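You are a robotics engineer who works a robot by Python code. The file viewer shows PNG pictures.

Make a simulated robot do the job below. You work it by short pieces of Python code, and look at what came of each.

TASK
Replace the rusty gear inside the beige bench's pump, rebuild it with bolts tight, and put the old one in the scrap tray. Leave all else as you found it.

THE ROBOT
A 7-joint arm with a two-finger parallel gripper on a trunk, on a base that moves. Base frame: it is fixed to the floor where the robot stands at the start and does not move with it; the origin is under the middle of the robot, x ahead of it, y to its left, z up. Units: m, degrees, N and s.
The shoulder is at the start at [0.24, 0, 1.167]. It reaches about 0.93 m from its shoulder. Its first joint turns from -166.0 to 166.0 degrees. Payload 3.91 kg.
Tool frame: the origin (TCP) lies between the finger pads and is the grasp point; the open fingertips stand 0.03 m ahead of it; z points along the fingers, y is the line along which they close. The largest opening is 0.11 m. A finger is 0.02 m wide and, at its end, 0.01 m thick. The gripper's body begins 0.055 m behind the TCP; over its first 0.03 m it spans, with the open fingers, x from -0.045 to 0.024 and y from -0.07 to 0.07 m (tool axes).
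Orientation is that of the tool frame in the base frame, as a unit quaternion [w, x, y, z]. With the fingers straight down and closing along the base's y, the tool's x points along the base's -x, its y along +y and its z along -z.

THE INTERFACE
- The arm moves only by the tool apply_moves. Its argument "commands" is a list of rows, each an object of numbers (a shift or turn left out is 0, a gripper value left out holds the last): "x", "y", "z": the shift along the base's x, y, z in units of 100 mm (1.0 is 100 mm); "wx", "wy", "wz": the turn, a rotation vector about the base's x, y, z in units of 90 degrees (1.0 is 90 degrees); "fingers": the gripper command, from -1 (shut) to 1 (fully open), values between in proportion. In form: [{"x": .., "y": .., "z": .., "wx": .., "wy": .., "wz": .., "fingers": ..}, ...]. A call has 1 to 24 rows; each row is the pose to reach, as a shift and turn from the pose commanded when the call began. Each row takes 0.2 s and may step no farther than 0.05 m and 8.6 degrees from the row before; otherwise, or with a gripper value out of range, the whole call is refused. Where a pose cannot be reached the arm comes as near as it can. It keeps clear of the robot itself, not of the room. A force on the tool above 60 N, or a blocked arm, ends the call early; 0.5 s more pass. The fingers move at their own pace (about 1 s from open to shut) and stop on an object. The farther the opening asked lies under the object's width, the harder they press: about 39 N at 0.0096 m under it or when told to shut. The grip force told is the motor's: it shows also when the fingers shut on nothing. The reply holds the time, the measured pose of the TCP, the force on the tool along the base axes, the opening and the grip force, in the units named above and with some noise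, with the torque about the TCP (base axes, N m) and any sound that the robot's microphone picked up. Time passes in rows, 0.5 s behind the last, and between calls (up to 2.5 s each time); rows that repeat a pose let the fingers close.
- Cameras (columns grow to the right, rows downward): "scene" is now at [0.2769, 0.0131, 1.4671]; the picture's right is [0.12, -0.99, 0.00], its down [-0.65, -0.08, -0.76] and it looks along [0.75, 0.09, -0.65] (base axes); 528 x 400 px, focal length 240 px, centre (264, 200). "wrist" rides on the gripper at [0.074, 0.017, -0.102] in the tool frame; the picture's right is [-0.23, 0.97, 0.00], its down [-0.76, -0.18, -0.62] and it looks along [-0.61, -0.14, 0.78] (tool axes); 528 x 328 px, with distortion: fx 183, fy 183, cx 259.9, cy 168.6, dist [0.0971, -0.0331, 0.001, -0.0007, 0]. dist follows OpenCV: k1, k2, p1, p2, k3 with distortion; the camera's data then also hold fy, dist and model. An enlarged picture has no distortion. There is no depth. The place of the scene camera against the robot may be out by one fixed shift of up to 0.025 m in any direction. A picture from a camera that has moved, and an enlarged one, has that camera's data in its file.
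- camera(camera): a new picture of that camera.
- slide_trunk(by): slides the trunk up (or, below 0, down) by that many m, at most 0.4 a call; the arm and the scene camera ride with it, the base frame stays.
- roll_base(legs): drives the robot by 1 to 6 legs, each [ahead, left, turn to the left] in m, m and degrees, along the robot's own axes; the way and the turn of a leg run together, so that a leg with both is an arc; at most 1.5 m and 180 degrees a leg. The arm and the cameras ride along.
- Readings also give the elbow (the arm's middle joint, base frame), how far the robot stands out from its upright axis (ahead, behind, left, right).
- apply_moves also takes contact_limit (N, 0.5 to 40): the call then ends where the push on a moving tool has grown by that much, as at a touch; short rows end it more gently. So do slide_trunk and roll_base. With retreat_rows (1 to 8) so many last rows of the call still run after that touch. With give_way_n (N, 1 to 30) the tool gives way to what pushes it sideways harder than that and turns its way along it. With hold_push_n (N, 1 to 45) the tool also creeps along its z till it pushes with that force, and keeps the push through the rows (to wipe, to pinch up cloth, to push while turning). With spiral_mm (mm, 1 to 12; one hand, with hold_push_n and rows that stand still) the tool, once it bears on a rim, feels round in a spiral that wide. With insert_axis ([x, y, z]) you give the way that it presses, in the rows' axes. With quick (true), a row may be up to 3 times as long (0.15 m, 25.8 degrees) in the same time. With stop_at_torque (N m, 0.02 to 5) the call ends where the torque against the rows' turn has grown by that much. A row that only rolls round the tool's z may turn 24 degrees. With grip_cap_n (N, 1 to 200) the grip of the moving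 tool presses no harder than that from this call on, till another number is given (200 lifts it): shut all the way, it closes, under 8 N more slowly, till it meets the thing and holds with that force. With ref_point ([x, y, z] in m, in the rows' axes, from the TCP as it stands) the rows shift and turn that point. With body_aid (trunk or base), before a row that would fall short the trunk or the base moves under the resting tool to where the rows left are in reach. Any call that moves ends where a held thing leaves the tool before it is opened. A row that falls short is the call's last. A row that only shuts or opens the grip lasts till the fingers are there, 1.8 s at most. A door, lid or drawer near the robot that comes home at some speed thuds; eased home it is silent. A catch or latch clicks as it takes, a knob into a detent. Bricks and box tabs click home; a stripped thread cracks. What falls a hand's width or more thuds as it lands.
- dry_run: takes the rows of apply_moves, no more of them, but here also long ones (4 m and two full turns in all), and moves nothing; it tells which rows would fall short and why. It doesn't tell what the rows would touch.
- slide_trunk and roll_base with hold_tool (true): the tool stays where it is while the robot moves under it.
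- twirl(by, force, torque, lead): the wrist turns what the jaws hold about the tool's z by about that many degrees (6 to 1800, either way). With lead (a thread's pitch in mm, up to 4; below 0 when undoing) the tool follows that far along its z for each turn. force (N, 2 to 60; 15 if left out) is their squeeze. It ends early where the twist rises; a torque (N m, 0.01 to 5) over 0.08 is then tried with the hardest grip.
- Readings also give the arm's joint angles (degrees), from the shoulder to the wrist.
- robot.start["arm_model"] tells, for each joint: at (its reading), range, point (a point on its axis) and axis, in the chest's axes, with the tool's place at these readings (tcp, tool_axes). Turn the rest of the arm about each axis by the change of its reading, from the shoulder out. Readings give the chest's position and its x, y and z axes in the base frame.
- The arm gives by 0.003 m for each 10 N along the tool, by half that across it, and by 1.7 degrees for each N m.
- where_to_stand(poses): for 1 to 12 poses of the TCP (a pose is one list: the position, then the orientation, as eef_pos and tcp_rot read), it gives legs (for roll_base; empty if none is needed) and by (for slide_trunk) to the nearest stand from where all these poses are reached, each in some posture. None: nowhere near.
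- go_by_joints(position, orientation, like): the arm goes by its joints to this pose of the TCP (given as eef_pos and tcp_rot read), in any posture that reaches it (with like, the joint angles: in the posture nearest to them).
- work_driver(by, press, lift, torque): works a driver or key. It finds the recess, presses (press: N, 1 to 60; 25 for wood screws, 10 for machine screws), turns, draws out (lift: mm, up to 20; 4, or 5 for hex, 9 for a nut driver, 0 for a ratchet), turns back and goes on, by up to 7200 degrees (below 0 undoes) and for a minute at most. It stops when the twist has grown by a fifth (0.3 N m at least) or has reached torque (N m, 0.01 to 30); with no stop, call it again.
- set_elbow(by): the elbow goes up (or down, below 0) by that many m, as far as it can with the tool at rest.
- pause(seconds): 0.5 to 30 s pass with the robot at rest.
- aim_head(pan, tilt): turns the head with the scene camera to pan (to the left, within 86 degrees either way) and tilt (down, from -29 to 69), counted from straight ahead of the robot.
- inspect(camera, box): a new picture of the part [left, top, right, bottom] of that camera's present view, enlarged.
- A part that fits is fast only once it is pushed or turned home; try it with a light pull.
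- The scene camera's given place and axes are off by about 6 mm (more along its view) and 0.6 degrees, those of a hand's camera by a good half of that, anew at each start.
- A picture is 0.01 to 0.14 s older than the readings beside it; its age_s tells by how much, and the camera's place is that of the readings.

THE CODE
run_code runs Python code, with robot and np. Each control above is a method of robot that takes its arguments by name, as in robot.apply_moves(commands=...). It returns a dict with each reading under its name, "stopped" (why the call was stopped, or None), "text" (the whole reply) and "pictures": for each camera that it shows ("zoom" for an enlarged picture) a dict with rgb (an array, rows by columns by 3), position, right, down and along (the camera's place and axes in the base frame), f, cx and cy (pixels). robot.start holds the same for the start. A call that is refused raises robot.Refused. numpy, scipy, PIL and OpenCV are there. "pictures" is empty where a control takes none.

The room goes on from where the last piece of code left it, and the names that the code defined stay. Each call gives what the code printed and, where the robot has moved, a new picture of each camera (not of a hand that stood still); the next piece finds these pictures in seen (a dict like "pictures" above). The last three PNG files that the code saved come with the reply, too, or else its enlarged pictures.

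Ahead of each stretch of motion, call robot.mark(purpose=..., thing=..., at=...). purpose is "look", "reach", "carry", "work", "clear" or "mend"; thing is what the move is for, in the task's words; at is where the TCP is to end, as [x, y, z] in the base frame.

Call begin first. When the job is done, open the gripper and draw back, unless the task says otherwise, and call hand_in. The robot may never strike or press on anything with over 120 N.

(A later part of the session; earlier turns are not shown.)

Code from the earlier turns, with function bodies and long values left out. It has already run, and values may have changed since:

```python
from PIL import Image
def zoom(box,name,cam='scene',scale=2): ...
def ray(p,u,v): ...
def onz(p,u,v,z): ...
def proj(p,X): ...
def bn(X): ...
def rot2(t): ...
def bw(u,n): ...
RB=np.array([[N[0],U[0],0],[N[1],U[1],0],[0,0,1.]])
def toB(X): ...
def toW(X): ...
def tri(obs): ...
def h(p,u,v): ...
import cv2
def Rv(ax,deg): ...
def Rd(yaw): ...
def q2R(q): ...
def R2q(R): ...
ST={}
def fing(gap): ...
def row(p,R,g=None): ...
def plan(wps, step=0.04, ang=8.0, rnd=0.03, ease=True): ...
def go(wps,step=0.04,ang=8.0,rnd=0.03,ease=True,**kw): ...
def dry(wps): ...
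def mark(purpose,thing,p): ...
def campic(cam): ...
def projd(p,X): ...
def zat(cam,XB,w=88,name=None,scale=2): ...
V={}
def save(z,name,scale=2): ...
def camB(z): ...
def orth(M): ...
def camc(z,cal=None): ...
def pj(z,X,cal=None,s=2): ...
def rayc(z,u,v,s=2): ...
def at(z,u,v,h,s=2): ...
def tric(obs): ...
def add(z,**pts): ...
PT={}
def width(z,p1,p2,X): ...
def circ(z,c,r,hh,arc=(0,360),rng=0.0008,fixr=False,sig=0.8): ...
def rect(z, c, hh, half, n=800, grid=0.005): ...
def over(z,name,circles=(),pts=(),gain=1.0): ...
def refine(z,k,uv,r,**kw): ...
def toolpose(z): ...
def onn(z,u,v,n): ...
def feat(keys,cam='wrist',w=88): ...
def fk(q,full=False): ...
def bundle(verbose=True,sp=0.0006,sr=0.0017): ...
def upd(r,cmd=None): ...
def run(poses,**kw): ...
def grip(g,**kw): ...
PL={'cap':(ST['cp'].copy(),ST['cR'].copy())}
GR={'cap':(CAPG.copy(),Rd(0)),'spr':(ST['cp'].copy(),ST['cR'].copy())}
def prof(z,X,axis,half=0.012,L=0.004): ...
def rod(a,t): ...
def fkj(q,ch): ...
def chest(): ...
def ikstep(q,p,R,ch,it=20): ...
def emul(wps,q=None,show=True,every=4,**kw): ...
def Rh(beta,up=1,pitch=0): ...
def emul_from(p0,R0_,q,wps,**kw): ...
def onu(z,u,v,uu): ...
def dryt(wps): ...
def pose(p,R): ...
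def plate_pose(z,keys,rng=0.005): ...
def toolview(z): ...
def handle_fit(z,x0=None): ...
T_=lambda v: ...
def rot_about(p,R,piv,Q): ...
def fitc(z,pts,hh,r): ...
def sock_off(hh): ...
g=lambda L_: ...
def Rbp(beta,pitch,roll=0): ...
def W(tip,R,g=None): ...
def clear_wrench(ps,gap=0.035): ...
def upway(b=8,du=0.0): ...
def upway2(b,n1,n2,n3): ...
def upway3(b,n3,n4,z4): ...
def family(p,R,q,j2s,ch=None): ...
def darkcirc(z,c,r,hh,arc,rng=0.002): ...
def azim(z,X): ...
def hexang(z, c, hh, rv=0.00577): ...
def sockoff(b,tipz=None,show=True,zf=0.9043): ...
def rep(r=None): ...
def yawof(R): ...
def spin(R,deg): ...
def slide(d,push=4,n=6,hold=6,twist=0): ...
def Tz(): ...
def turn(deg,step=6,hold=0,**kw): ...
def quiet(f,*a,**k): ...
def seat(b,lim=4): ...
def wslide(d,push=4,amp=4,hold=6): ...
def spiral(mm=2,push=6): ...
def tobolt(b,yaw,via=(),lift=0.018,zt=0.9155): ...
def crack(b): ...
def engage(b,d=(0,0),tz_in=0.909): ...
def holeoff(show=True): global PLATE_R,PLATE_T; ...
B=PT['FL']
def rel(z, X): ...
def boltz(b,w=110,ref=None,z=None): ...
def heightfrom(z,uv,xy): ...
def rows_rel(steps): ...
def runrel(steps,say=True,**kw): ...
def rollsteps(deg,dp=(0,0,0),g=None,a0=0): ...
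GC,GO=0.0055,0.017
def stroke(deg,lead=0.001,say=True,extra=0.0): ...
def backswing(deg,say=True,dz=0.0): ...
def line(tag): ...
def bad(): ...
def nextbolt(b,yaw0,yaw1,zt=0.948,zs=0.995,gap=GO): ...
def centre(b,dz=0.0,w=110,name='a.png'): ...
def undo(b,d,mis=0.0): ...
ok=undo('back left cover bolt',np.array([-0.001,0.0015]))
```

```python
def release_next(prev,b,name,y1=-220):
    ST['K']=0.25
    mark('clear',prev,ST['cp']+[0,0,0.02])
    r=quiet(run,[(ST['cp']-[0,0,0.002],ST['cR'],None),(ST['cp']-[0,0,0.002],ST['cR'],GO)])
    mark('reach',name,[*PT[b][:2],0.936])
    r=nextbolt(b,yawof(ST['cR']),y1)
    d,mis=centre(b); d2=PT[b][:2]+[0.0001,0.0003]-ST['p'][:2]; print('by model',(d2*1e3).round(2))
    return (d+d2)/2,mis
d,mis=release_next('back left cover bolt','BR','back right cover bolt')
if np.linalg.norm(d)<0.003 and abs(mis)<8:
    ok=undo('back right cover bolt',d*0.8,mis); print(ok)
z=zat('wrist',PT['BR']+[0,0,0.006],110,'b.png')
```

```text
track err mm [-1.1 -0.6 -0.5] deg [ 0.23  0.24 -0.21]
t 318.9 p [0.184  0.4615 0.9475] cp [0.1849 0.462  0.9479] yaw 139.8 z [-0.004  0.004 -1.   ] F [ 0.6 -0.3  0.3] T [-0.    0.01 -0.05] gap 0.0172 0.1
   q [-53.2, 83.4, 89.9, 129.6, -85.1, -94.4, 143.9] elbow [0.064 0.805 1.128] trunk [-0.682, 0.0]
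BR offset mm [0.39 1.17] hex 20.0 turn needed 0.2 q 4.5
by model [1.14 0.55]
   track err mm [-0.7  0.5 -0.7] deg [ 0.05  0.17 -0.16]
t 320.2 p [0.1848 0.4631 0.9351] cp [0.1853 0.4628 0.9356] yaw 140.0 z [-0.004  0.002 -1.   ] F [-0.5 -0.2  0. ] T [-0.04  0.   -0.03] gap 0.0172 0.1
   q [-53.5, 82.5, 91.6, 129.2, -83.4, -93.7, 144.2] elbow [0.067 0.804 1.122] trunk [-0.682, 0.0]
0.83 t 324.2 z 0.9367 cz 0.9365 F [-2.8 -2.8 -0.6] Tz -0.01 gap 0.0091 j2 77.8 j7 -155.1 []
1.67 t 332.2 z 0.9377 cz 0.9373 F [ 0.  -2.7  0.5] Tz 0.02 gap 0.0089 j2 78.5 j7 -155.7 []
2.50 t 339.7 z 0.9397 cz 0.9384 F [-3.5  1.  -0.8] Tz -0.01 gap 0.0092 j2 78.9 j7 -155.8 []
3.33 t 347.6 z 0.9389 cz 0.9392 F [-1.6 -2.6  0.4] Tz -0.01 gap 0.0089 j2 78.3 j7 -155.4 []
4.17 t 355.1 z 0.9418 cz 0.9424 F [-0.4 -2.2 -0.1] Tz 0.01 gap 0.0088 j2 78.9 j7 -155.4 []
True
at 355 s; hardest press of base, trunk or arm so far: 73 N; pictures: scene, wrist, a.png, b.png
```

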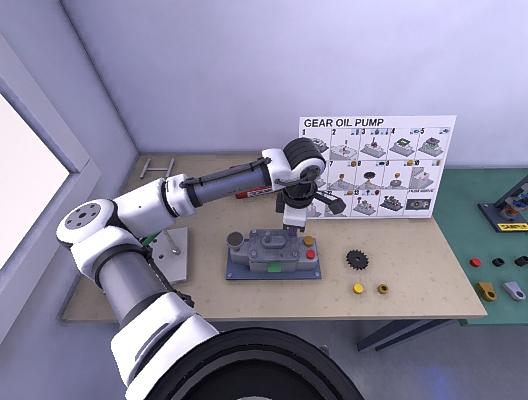

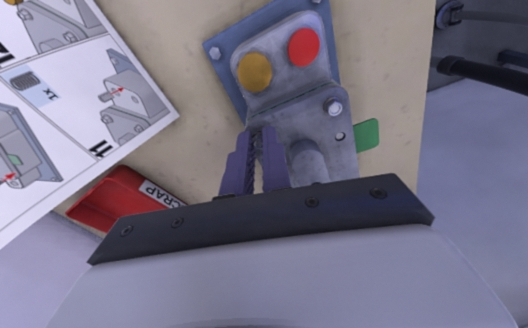

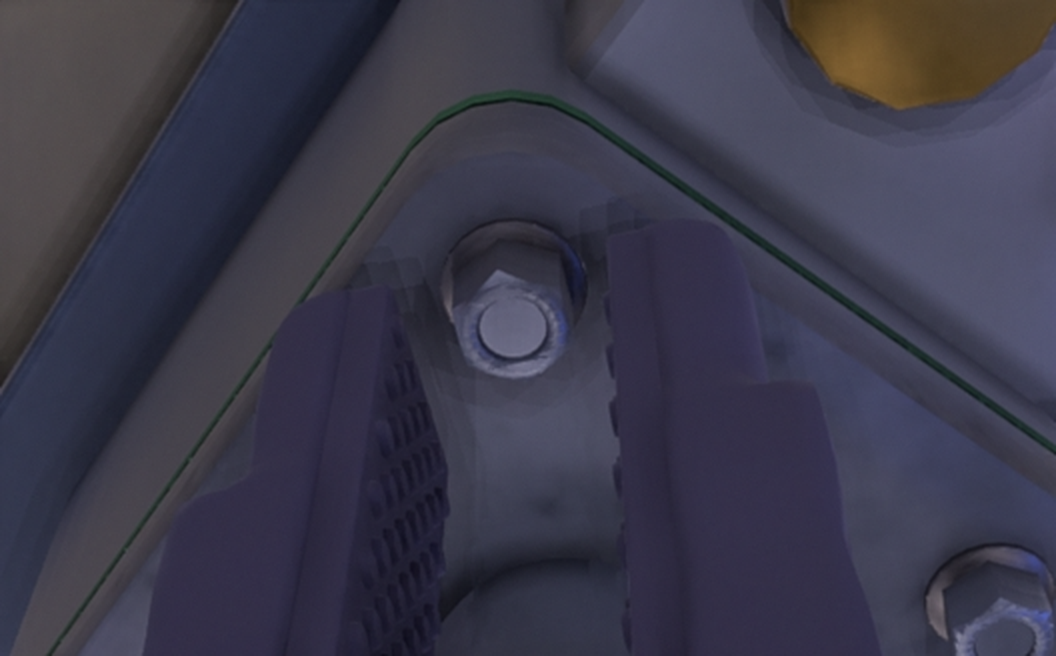

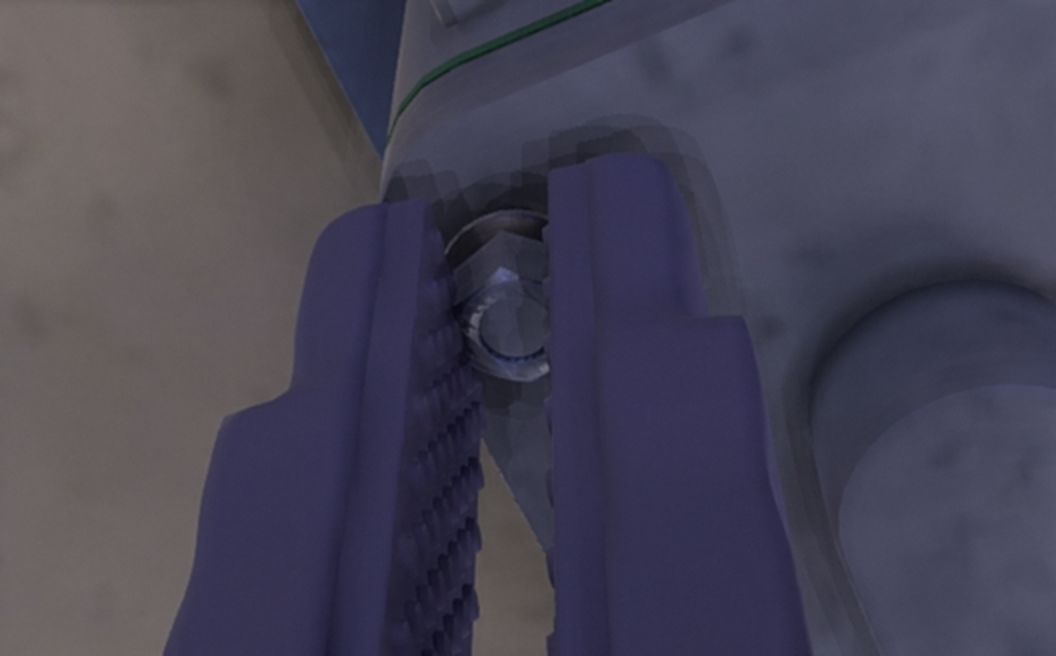

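```python
d,mis=release_next('back right cover bolt','FR','front right cover bolt',y1=-221)
if np.linalg.norm(d)<0.003 and abs(mis)<8:
    ok=undo('front right cover bolt',d*0.8,mis); print(ok)
z=zat('wrist',PT['FR']+[0,0,0.006],110,'b.png')
```

```text
track err mm [ 0.3  0.6 -0.1] deg [ 0.13  0.02 -0.04]
t 359.8 p [0.1233 0.462  0.9479] cp [0.1231 0.4616 0.948 ] yaw 139.0 z [-0.     0.002 -1.   ] F [-0.3  0.1  0. ] T [-0.03  0.03  0.02] gap 0.017 0.1
   q [-56.4, 83.3, 91.0, 140.3, -84.9, -94.6, 137.2] elbow [0.05  0.817 1.128] trunk [-0.685, -0.002]
FR offset mm [-0.79  0.27] hex 20.0 turn needed 1.0 q 4.3
by model [-0.3  -0.57]
   track err mm [0.3 1.1 0.3] deg [0.14 0.   0.05]
t 361.1 p [0.123  0.4626 0.9361] cp [0.1228 0.4618 0.9359] yaw 140.1 z [-0.     0.003 -1.   ] F [-0.3 -0.6  0.5] T [ 0.   -0.01 -0.02] gap 0.017 0.0
   q [-56.6, 82.5, 93.0, 140.2, -82.9, -94.0, 136.2] elbow [0.05  0.815 1.121] trunk [-0.685, -0.002]
0.83 t 365.1 z 0.9358 cz 0.9366 F [-0.8  0.3  2.7] Tz 0.0 gap 0.0093 j2 79.4 j7 -163.6 []
1.67 t 372.6 z 0.9366 cz 0.9372 F [-0.4 -0.1  3.7] Tz 0.02 gap 0.0089 j2 79.8 j7 -163.6 []
2.50 t 380.3 z 0.938 cz 0.9379 F [-0.1 -0.1  2.7] Tz 0.02 gap 0.009 j2 79.9 j7 -163.6 []
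3.33 t 388.0 z 0.9387 cz 0.9388 F [-0.2 -1.  -0.9] Tz 0.04 gap 0.0088 j2 81.0 j7 -163.7 []
4.17 t 395.7 z 0.9419 cz 0.9421 F [ 0.3  0.1 -1.1] Tz -0.01 gap 0.0093 j2 81.1 j7 -163.8 []
True
at 396 s; hardest press of base, trunk or arm so far: 73 N; pictures: scene, wrist, a.png, b.png
```

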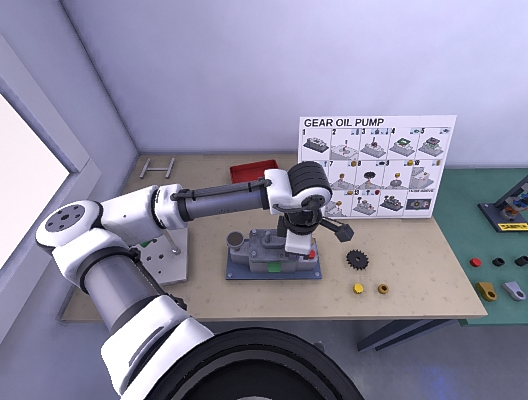

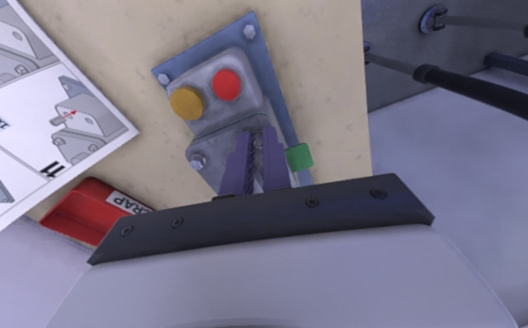

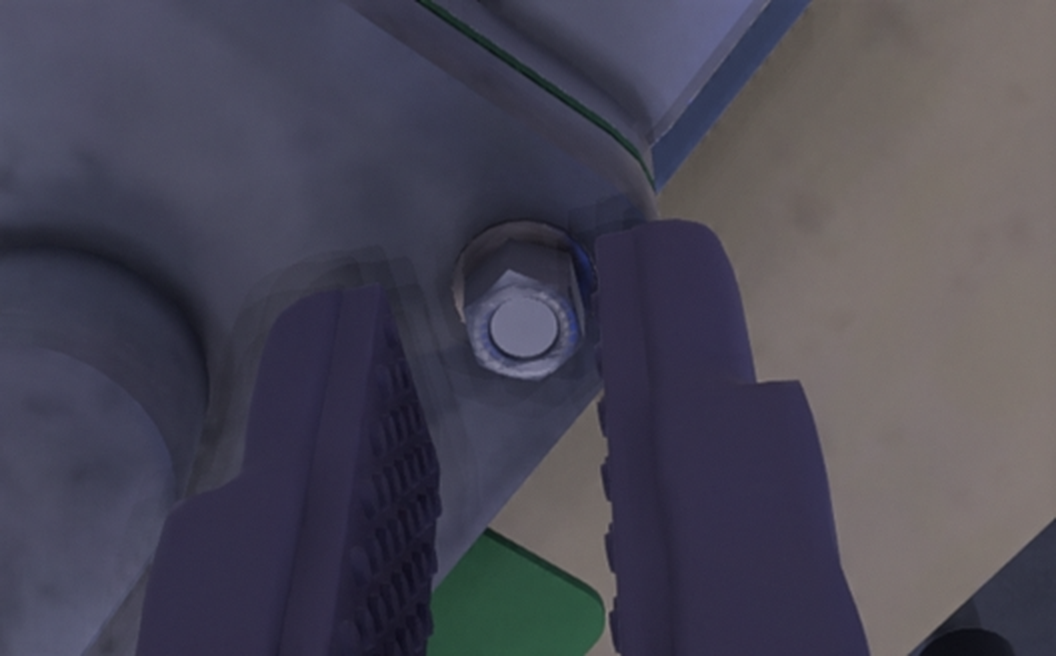

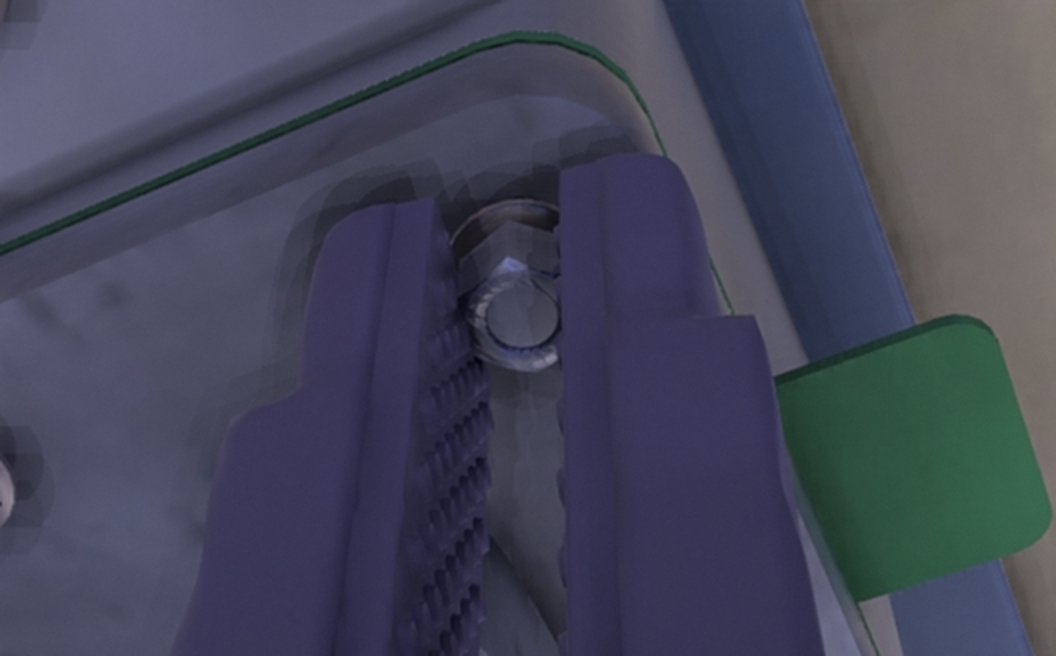

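```python
ST['K']=0.25
mark('clear','front right cover bolt',ST['cp']+[0,0,0.02])
r=quiet(run,[(ST['cp']-[0,0,0.002],ST['cR'],None),(ST['cp']-[0,0,0.002],ST['cR'],GO)])
PC=np.mean([PT[k][:2] for k in ('FL','FR','BL','BR')],0); print(PC)
mark('reach','pump cover',[*PC,0.936])
p0=ST['cp'].copy(); y0=yawof(ST['cR'])
wps=[(p0+[0,0,0.015],ST['cR'],GO),(np.r_[p0[:2],0.997],Rd(y0-40),0.045),(np.r_[(p0[:2]+PC)/2,1.0],Rd(y0-110)),(np.r_[PC,0.995],Rd(-89.2)),(np.r_[PC,0.96],None)]
r=go(wps,step=0.02,ang=20,rnd=0.008,quick=True)
V['w40']=zat('wrist',[*PC,0.91],230,'a.png')
z=V['w40']
for k in ('dowB',): print(k,circ(z,PT[k],0.00436,PT[k][2],rng=0.002))
```

```text
[0.1532 0.5104]
   track err mm [ 0.5 -0.5  1.1] deg [-0.2   0.28  0.14]
t 399.4 p [0.1537 0.5099 0.9611] cp [0.1534 0.5103 0.9603] yaw -89.1 z [-0.005 -0.003 -1.   ] F [0.4 0.6 1.1] T [ 0.02  0.01 -0.06] gap 0.0452 0.1
   q [-63.7, 82.1, 87.7, 136.3, -86.5, -97.3, 16.7] elbow [0.013 0.84  1.123] trunk [-0.685, -0.002]
dowB (array([0.1858, 0.527 , 0.9034]), np.float64(0.004370264338616768), 1.4874863730053688e-05)
at 399 s; hardest press of base, trunk or arm so far: 73 N; pictures: scene, wrist, a.png
```

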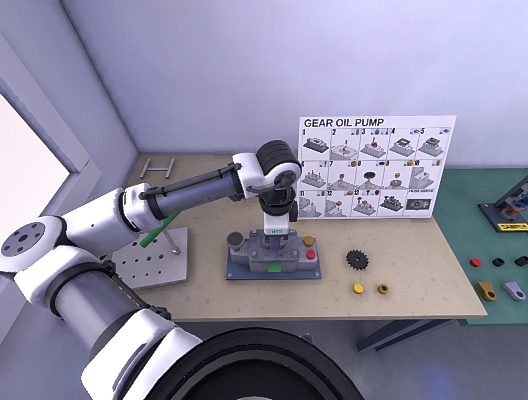

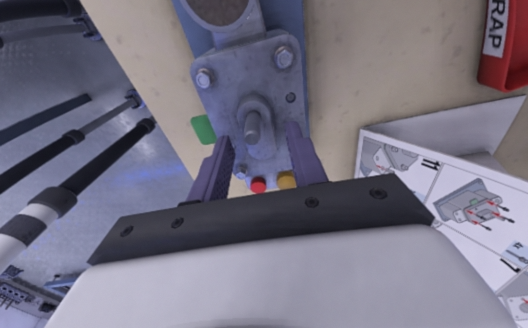

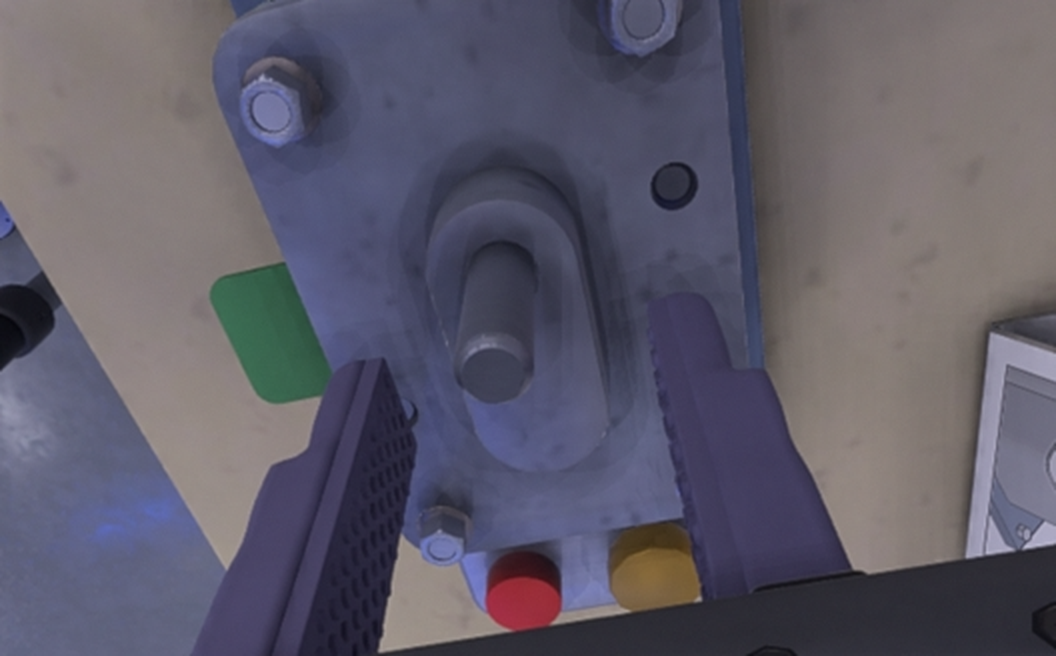

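```python
z1=zoom([0,0,528,400],'a.png','scene')
z2=zoom([0,0,528,328],'b.png','wrist')
z3=zat('scene',[0.15,0.25,0.83],w=220,name='c.png')
print(dict((k,v) for k,v in PL.items()))
print(GR)
```

```text
{'cap': (array([0.07  , 0.2992, 0.8537]), array([[-1.    , -0.0009,  0.    ],
       [-0.0009,  1.    ,  0.    ],
       [ 0.    ,  0.    , -1.    ]])), 'spr': (array([0.1501, 0.28  , 0.8533]), array([[-0.9815, -0.1913, -0.0001],
       [-0.1913,  0.9815, -0.0007],
       [ 0.0002, -0.0006, -1.    ]])), 'spc': (array([0.07  , 0.2351, 0.8523]), array([[-1.    ,  0.0009,  0.0003],
       [ 0.0009,  1.    , -0.0001],
       [-0.0003, -0.0001, -1.    ]]))}
{'cap': (array([0.1538, 0.5252, 0.98  ]), array([[-1.,  0.,  0.],
       [ 0.,  1.,  0.],
       [ 0.,  0., -1.]])), 'spr': (array([0.1531, 0.5255, 0.9696]), array([[-0.9818, -0.1898, -0.0005],
       [-0.1898,  0.9818,  0.0014],
       [ 0.0002,  0.0015, -1.    ]])), 'spc': (array([0.1531, 0.5249, 0.9545]), array([[-1.    ,  0.0013,  0.    ],
       [ 0.0013,  1.    , -0.0007],
       [-0.    , -0.0007, -1.    ]]))}
at 399 s; hardest press of base, trunk or arm so far: 73 N; pictures: a.png, b.png, c.png
```

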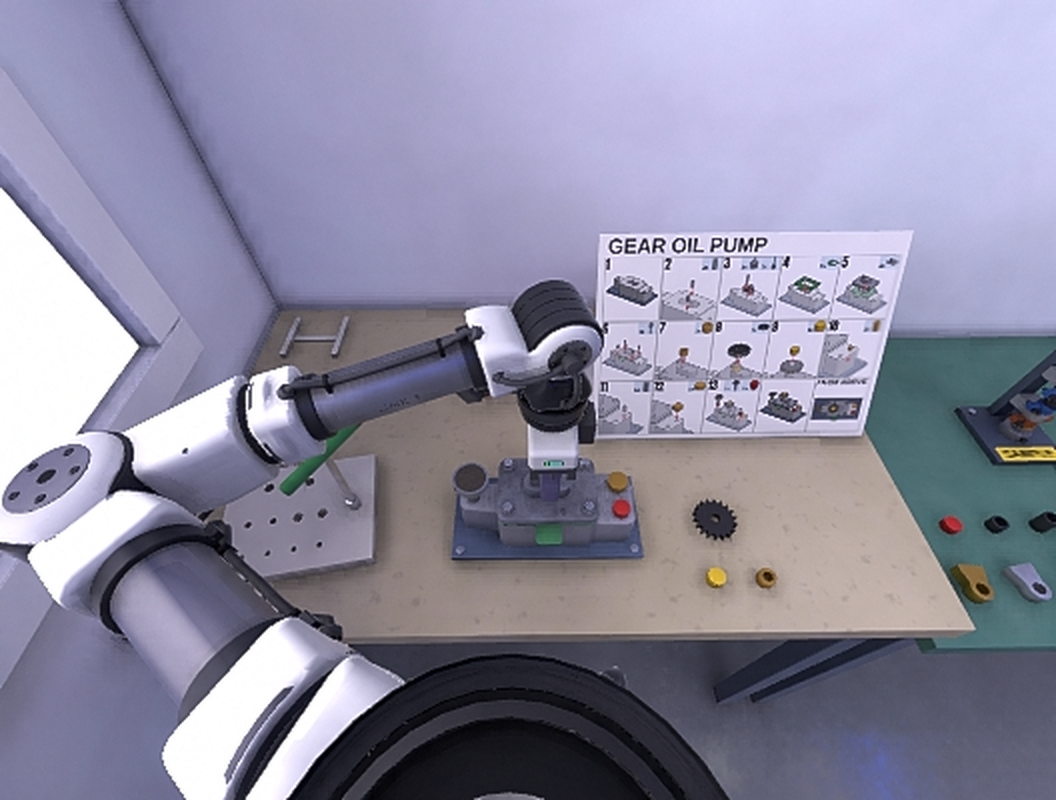

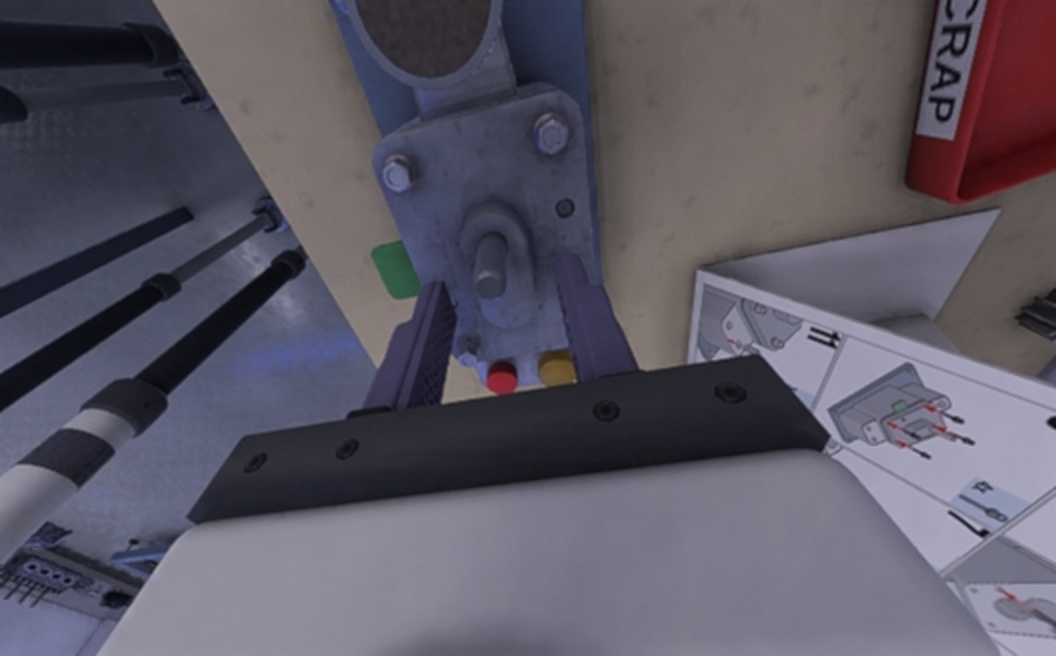

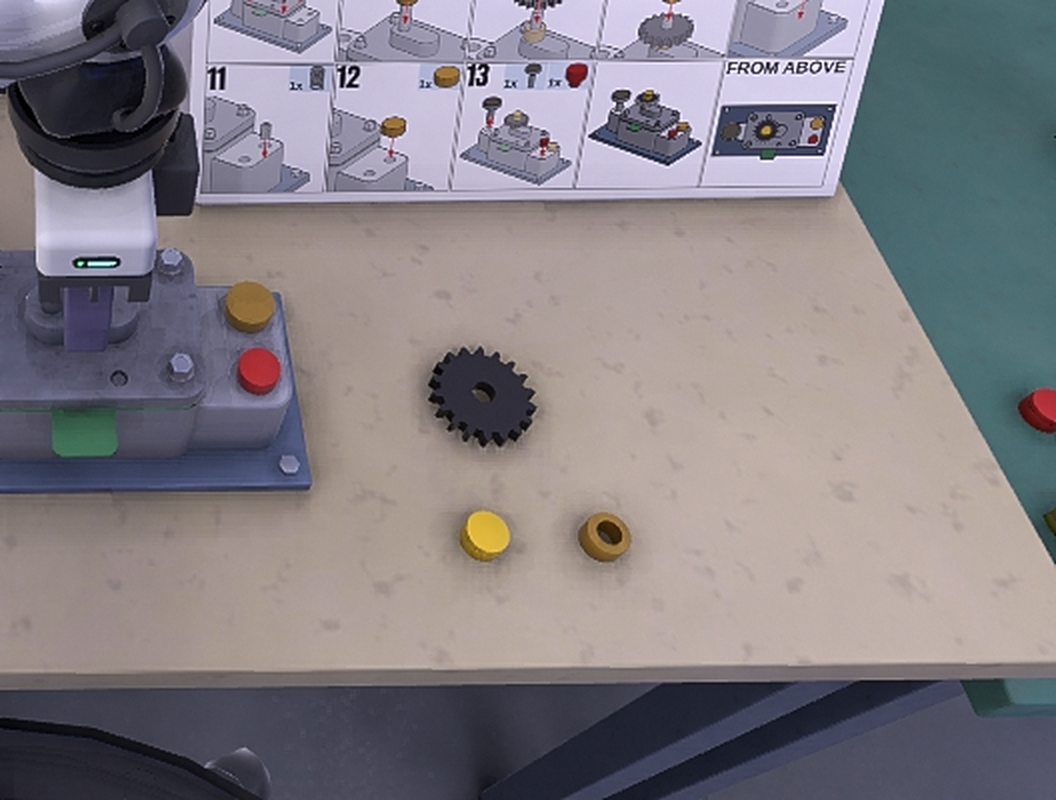

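```python
mark('reach','pump cover',[0.1533,0.5104,0.936])
r=go([([0.1533,0.5104,0.9362],Rd(-89.2),0.038)],step=0.015)
V['cov_pre']=zat('wrist',[0.153,0.52,0.905],w=170,name='a.png')
r=grip(0.0)
GR['cov']=(ST['cp'].copy(),ST['cR'].copy())
V['cov_on']=zat('wrist',[0.153,0.52,0.905],w=170,name='b.png')
r=quiet(robot.pause,seconds=0.5) if False else None
```

```text
track err mm [ 0.6 -0.5 -0.1] deg [-0.11 -0.23  0.07]
t 400.5 p [0.1539 0.5099 0.9361] cp [0.1535 0.5103 0.9362] yaw -89.1 z [ 0.004 -0.002 -1.   ] F [ 0.6 -0.7  0.2] T [-0.02 -0.02  0.02] gap 0.0382 0.1
   q [-64.2, 80.4, 91.6, 136.4, -82.0, -95.7, 17.1] elbow [0.009 0.842 1.108] trunk [-0.685, -0.002]
   track err mm [-0.5 -0.  -0.5] deg [-0.06  0.03  0.38]
t 401.5 p [0.153  0.5103 0.9357] cp [0.1533 0.5103 0.9361] yaw -88.8 z [ 0.    -0.001 -1.   ] F [-4.   0.3 -0.3] T [0.04 0.04 0.3 ] gap 0.0266 39.0
   q [-64.2, 80.4, 91.7, 136.3, -82.1, -95.7, 16.8] elbow [0.009 0.842 1.108] trunk [-0.685, -0.002]
   >> mean force: [-1.13, 1.31, -0.11]
at 401 s; hardest press of base, trunk or arm so far: 73 N; pictures: scene, wrist, a.png, b.png
```

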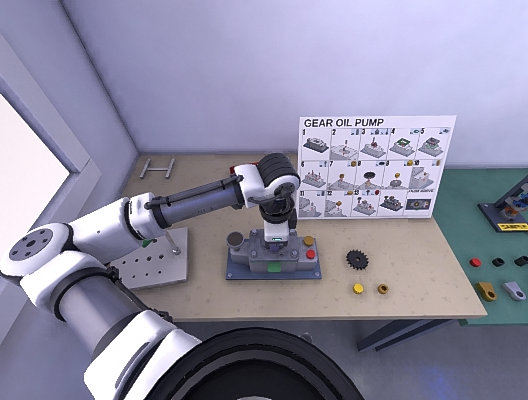

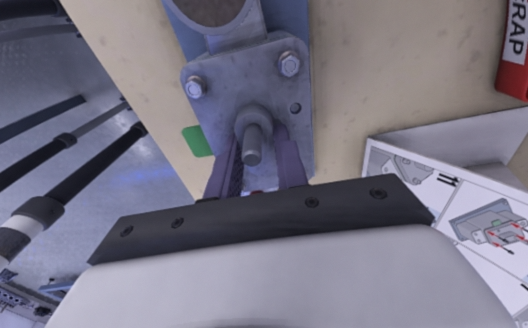

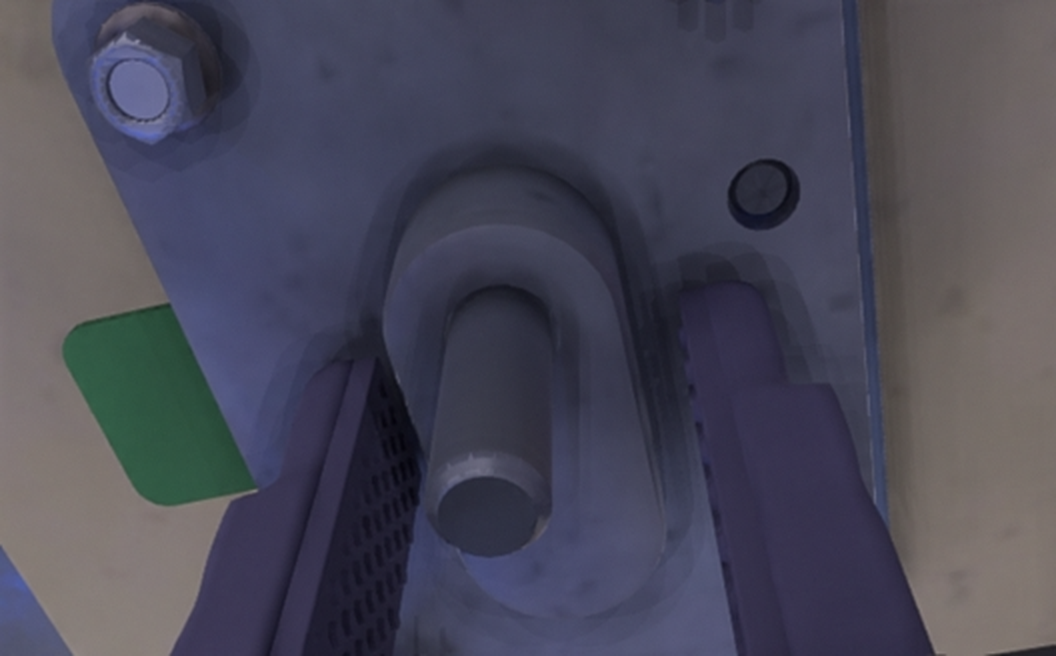

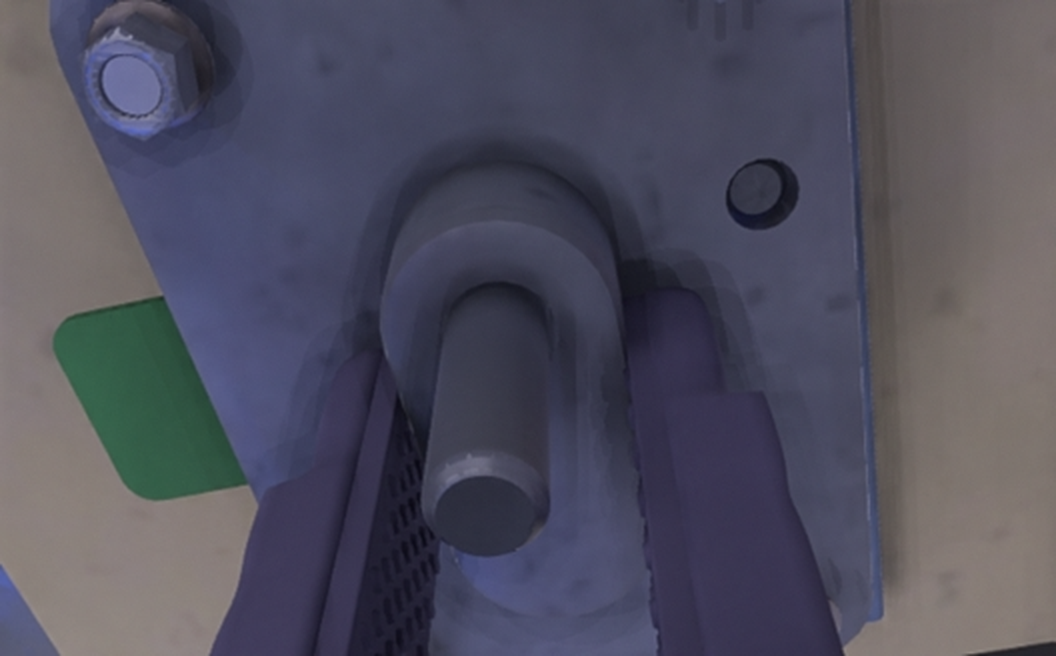

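```python
mark('carry','pump cover',[0.295,0.575,0.856])
p0=ST['cp'].copy(); R1=spin(ST['cR'],0.7)
r=go([(p0+[-0.0003,0,0.002],R1),(p0+[-0.0003,0,0.016],R1)],step=0.005,rnd=0,contact_limit=16)
V['cov_up1']=zat('wrist',[0.153,0.52,0.92],w=220,name='a.png')
z=zat('scene',[0.14,0.51,0.9],w=88,name='b.png')
```

```text
t 402.9 p [0.1527 0.5108 0.9391] cp [0.1533 0.5103 0.9391] yaw -88.4 z [-0.003 -0.002 -1.   ] F [-0.5 -1.5 -8.4] T [0.19 0.15 0.03] gap 0.0265 39.0
   q [-64.2, 81.1, 91.1, 136.5, -83.2, -95.6, 16.2] elbow [0.012 0.84  1.111] trunk [-0.685, -0.002]
   >> stopped in row 5: the force on the tool changed by as much as was asked; the commanded pose now lies on the row's line, as far along as the tool got
at 403 s; hardest press of base, trunk or arm so far: 73 N; pictures: scene, wrist, a.png, b.png
```

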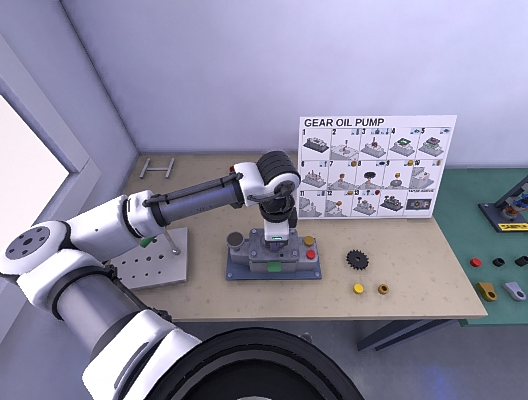

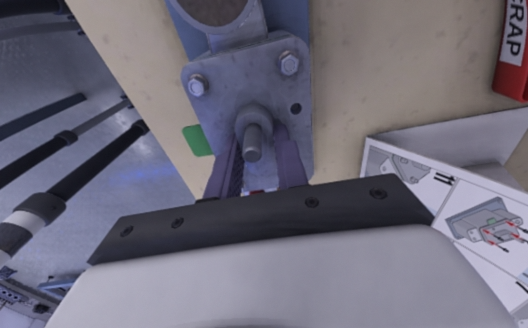

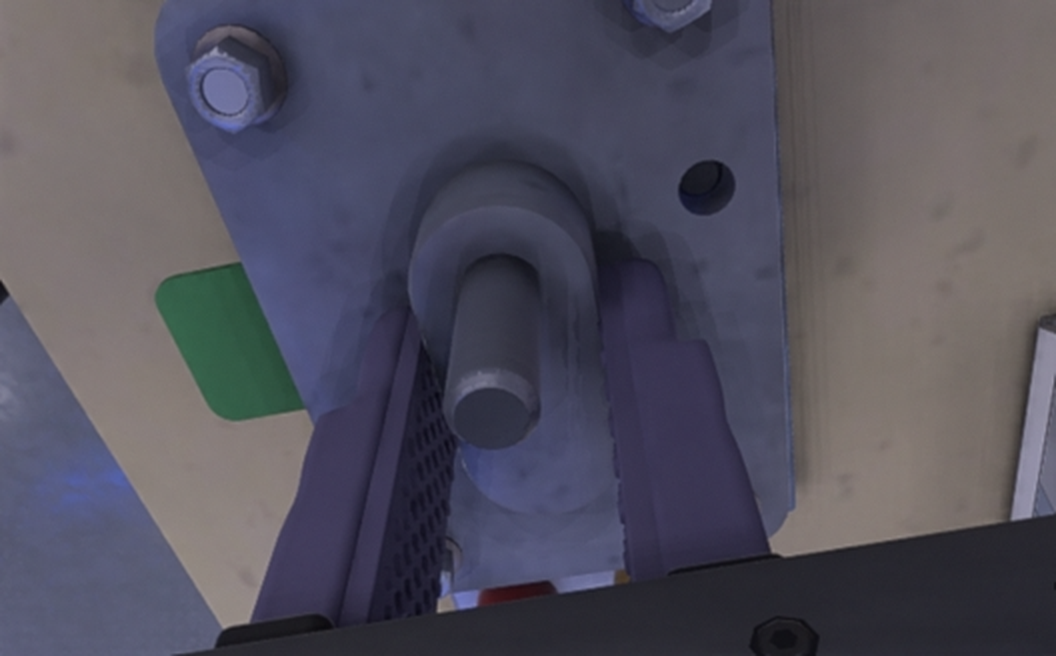

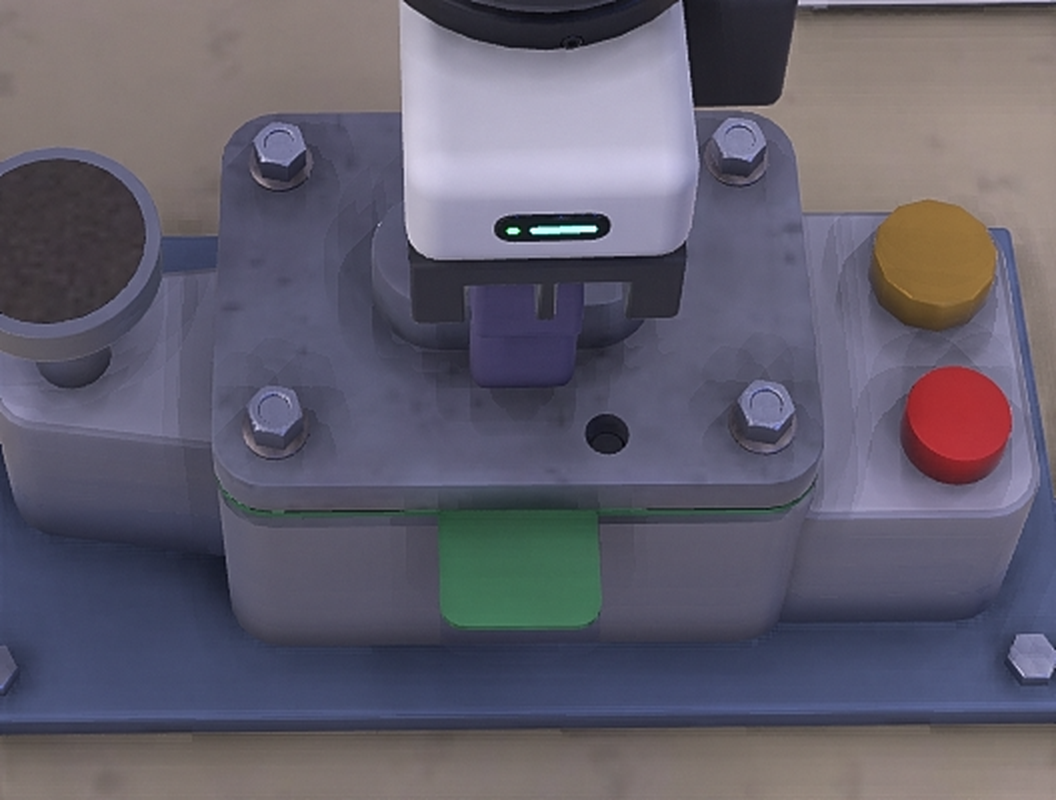

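```python
z=zat('scene',[0.184,0.47,0.912],w=44,name='a.png')
z=zat('scene',[0.125,0.47,0.9],w=44,name='b.png')
z=zat('scene',[0.125,0.55,0.9],w=44,name='c.png')
```

```text
at 403 s; hardest press of base, trunk or arm so far: 73 N; pictures: a.png, b.png, c.png
```

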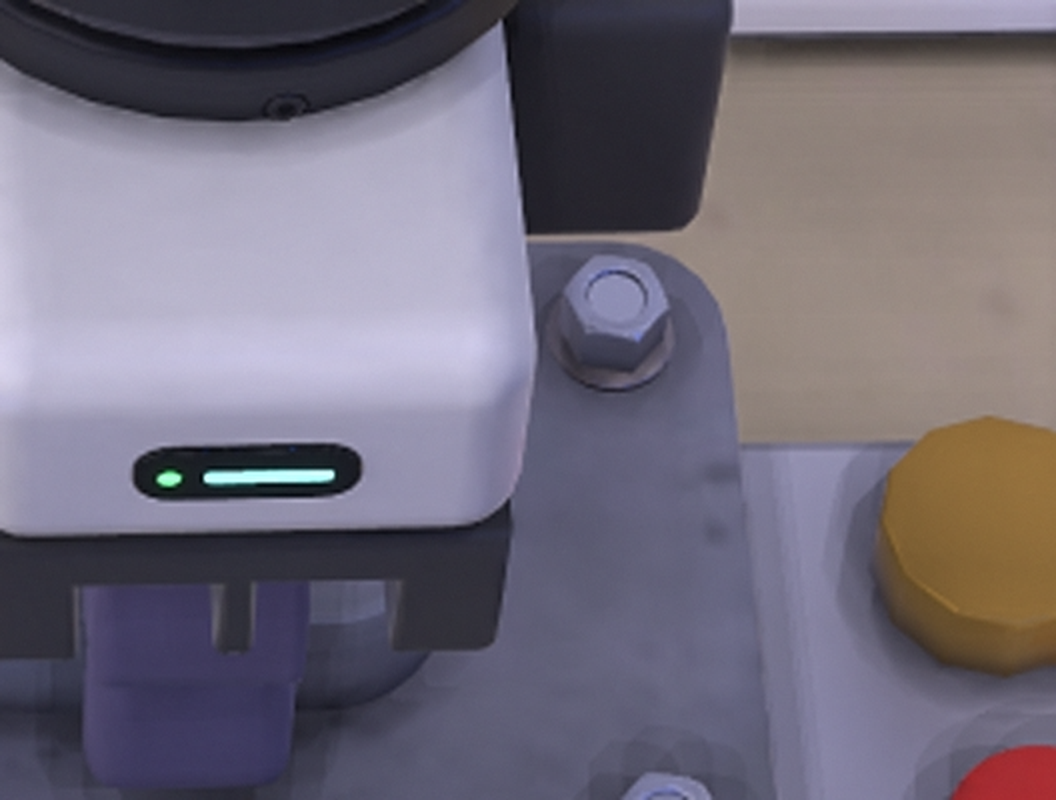

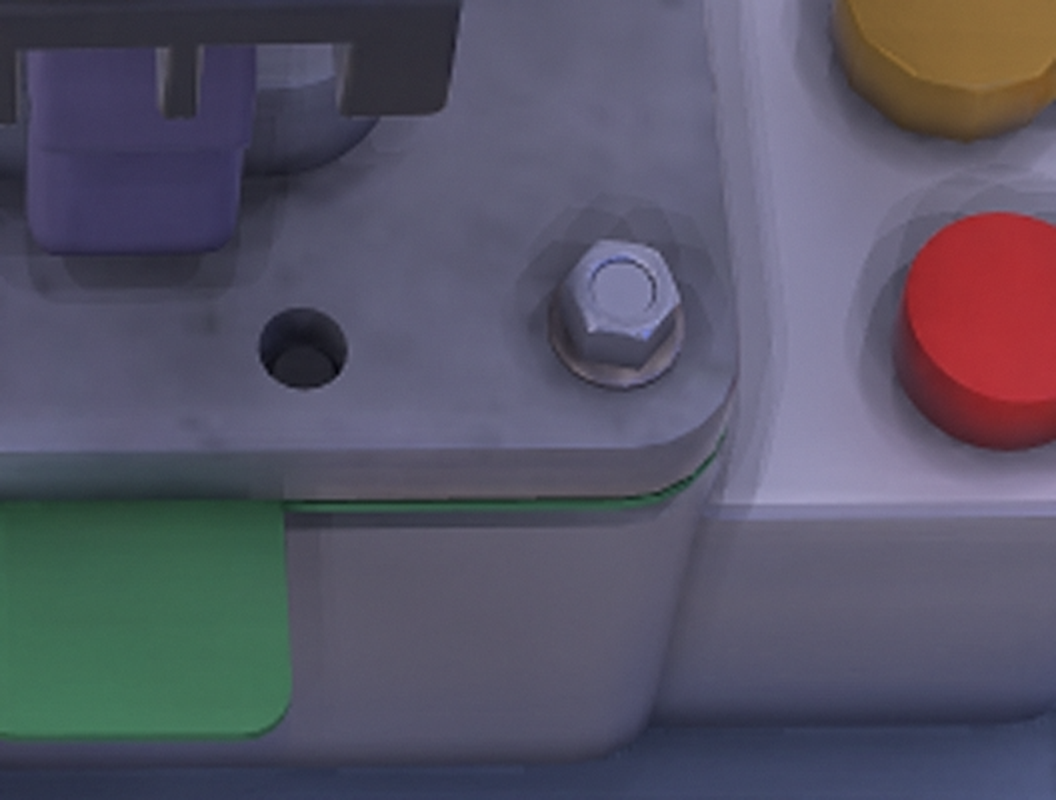

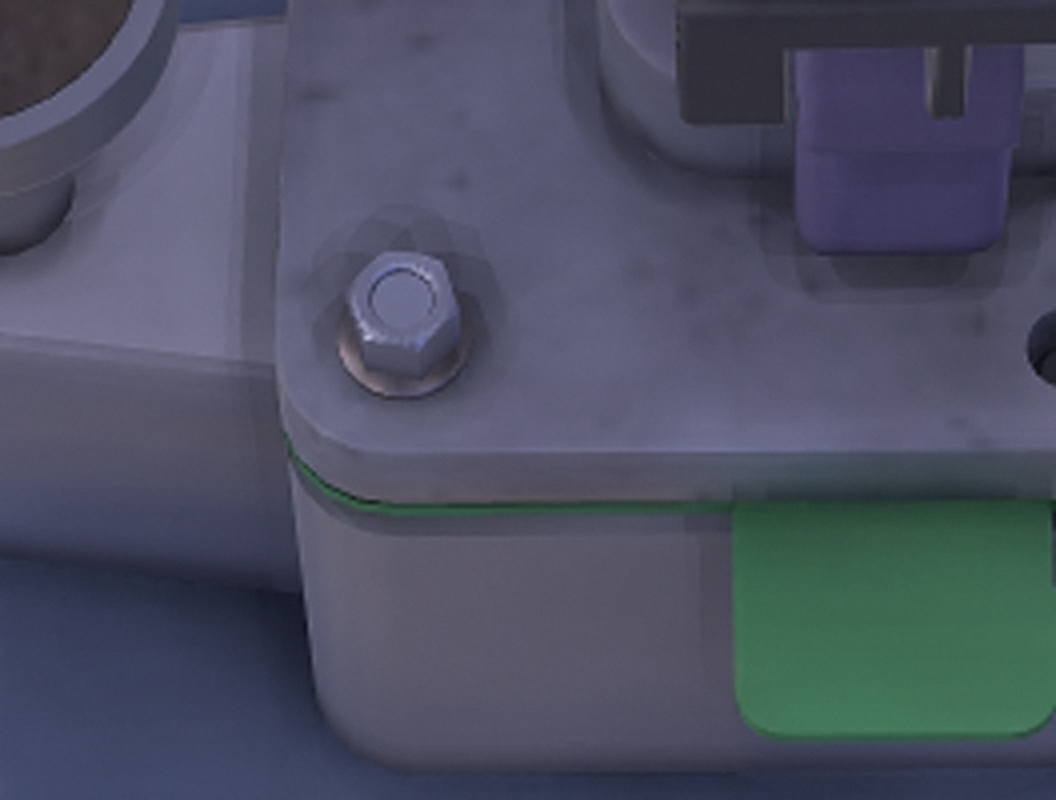

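```python
def warp_to(zs,zd):
    # same camera, both zooms: warp zs into zd's picture by pure camera-frame rotation (as rigid with the tool)
    def KM(z):
        o,M=camc(z); Rt=toolpose(z)[1]
        return np.array([[z['f'],0,z['cx']-0.5],[0,z['f'],z['cy']-0.5],[0,0,1]]),Rt.T@M
    K1,M1=KM(zs);K2,M2=KM(zd)
    H=K2@M2.T@M1@np.linalg.inv(K1)
    return cv2.warpPerspective(zs['rgb'],H,(zd['rgb'].shape[1],zd['rgb'].shape[0]),flags=cv2.INTER_CUBIC)
zb=zat('wrist',[0.153,0.52,0.908],w=170)
A=warp_to(V['cov_on'],zb); Bm=zb['rgb']
g=lambda im: cv2.cvtColor(im,cv2.COLOR_RGB2GRAY).astype(float)
a_,b_=g(A),g(Bm); a_*=b_.mean()/a_.mean()
im=np.clip(np.stack([a_,b_,b_],-1)*2,0,255).astype(np.uint8)
Image.fromarray(im).resize((1056,656),Image.LANCZOS).save('a.png')
r=robot.pause(seconds=0.5); upd(r,None) if False else None; print(np.array(r['force'])@RB, np.array(r['ft_torque'])@RB)
```

```text
[  0.1092  -0.9155 -11.7   ] [0.0891 0.2051 0.1   ]
at 403 s; hardest press of base, trunk or arm so far: 73 N; pictures: scene, wrist, a.png
```

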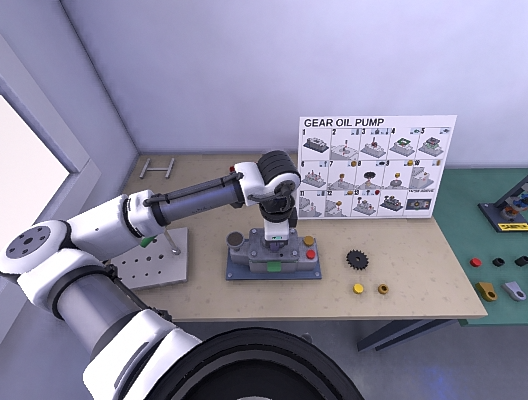

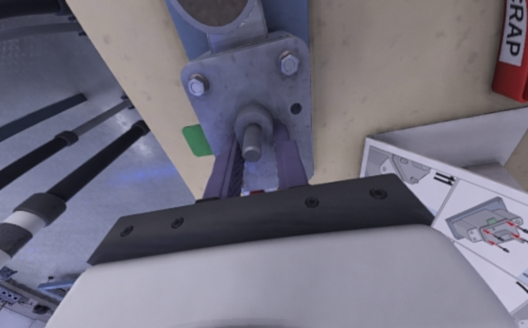

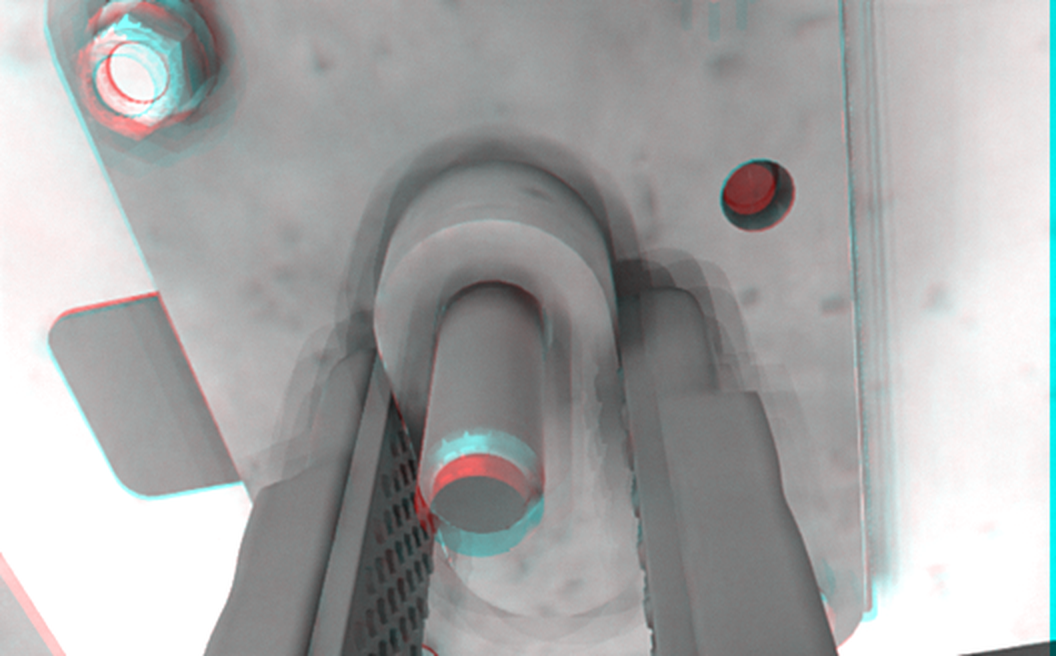

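```python
p0=ST['cp'].copy(); R1=ST['cR'].copy()
r=go([(p0+[-0.0002,0,0.014],R1)],step=0.003,rnd=0,contact_limit=10)
V['cov_up2']=zat('wrist',[0.153,0.52,0.92],w=220,name='a.png')
z=zat('scene',[0.14,0.51,0.9],w=88,name='b.png')
```

```text
track err mm [ 0.2 -0.2  2.9] deg [-0.21 -0.07 -0.1 ]
t 405.2 p [0.1532 0.5101 0.956 ] cp [0.1531 0.5102 0.9538] yaw -88.5 z [ 0.002 -0.004 -1.   ] F [-0.4 -0.7 -3.8] T [-0.02 -0.01  0.03] gap 0.0267 38.9
   q [-63.9, 82.0, 88.5, 136.7, -85.5, -96.6, 15.9] elbow [0.011 0.843 1.121] trunk [-0.685, -0.002]
at 405 s; hardest press of base, trunk or arm so far: 73 N; pictures: scene, wrist, a.png, b.png
```

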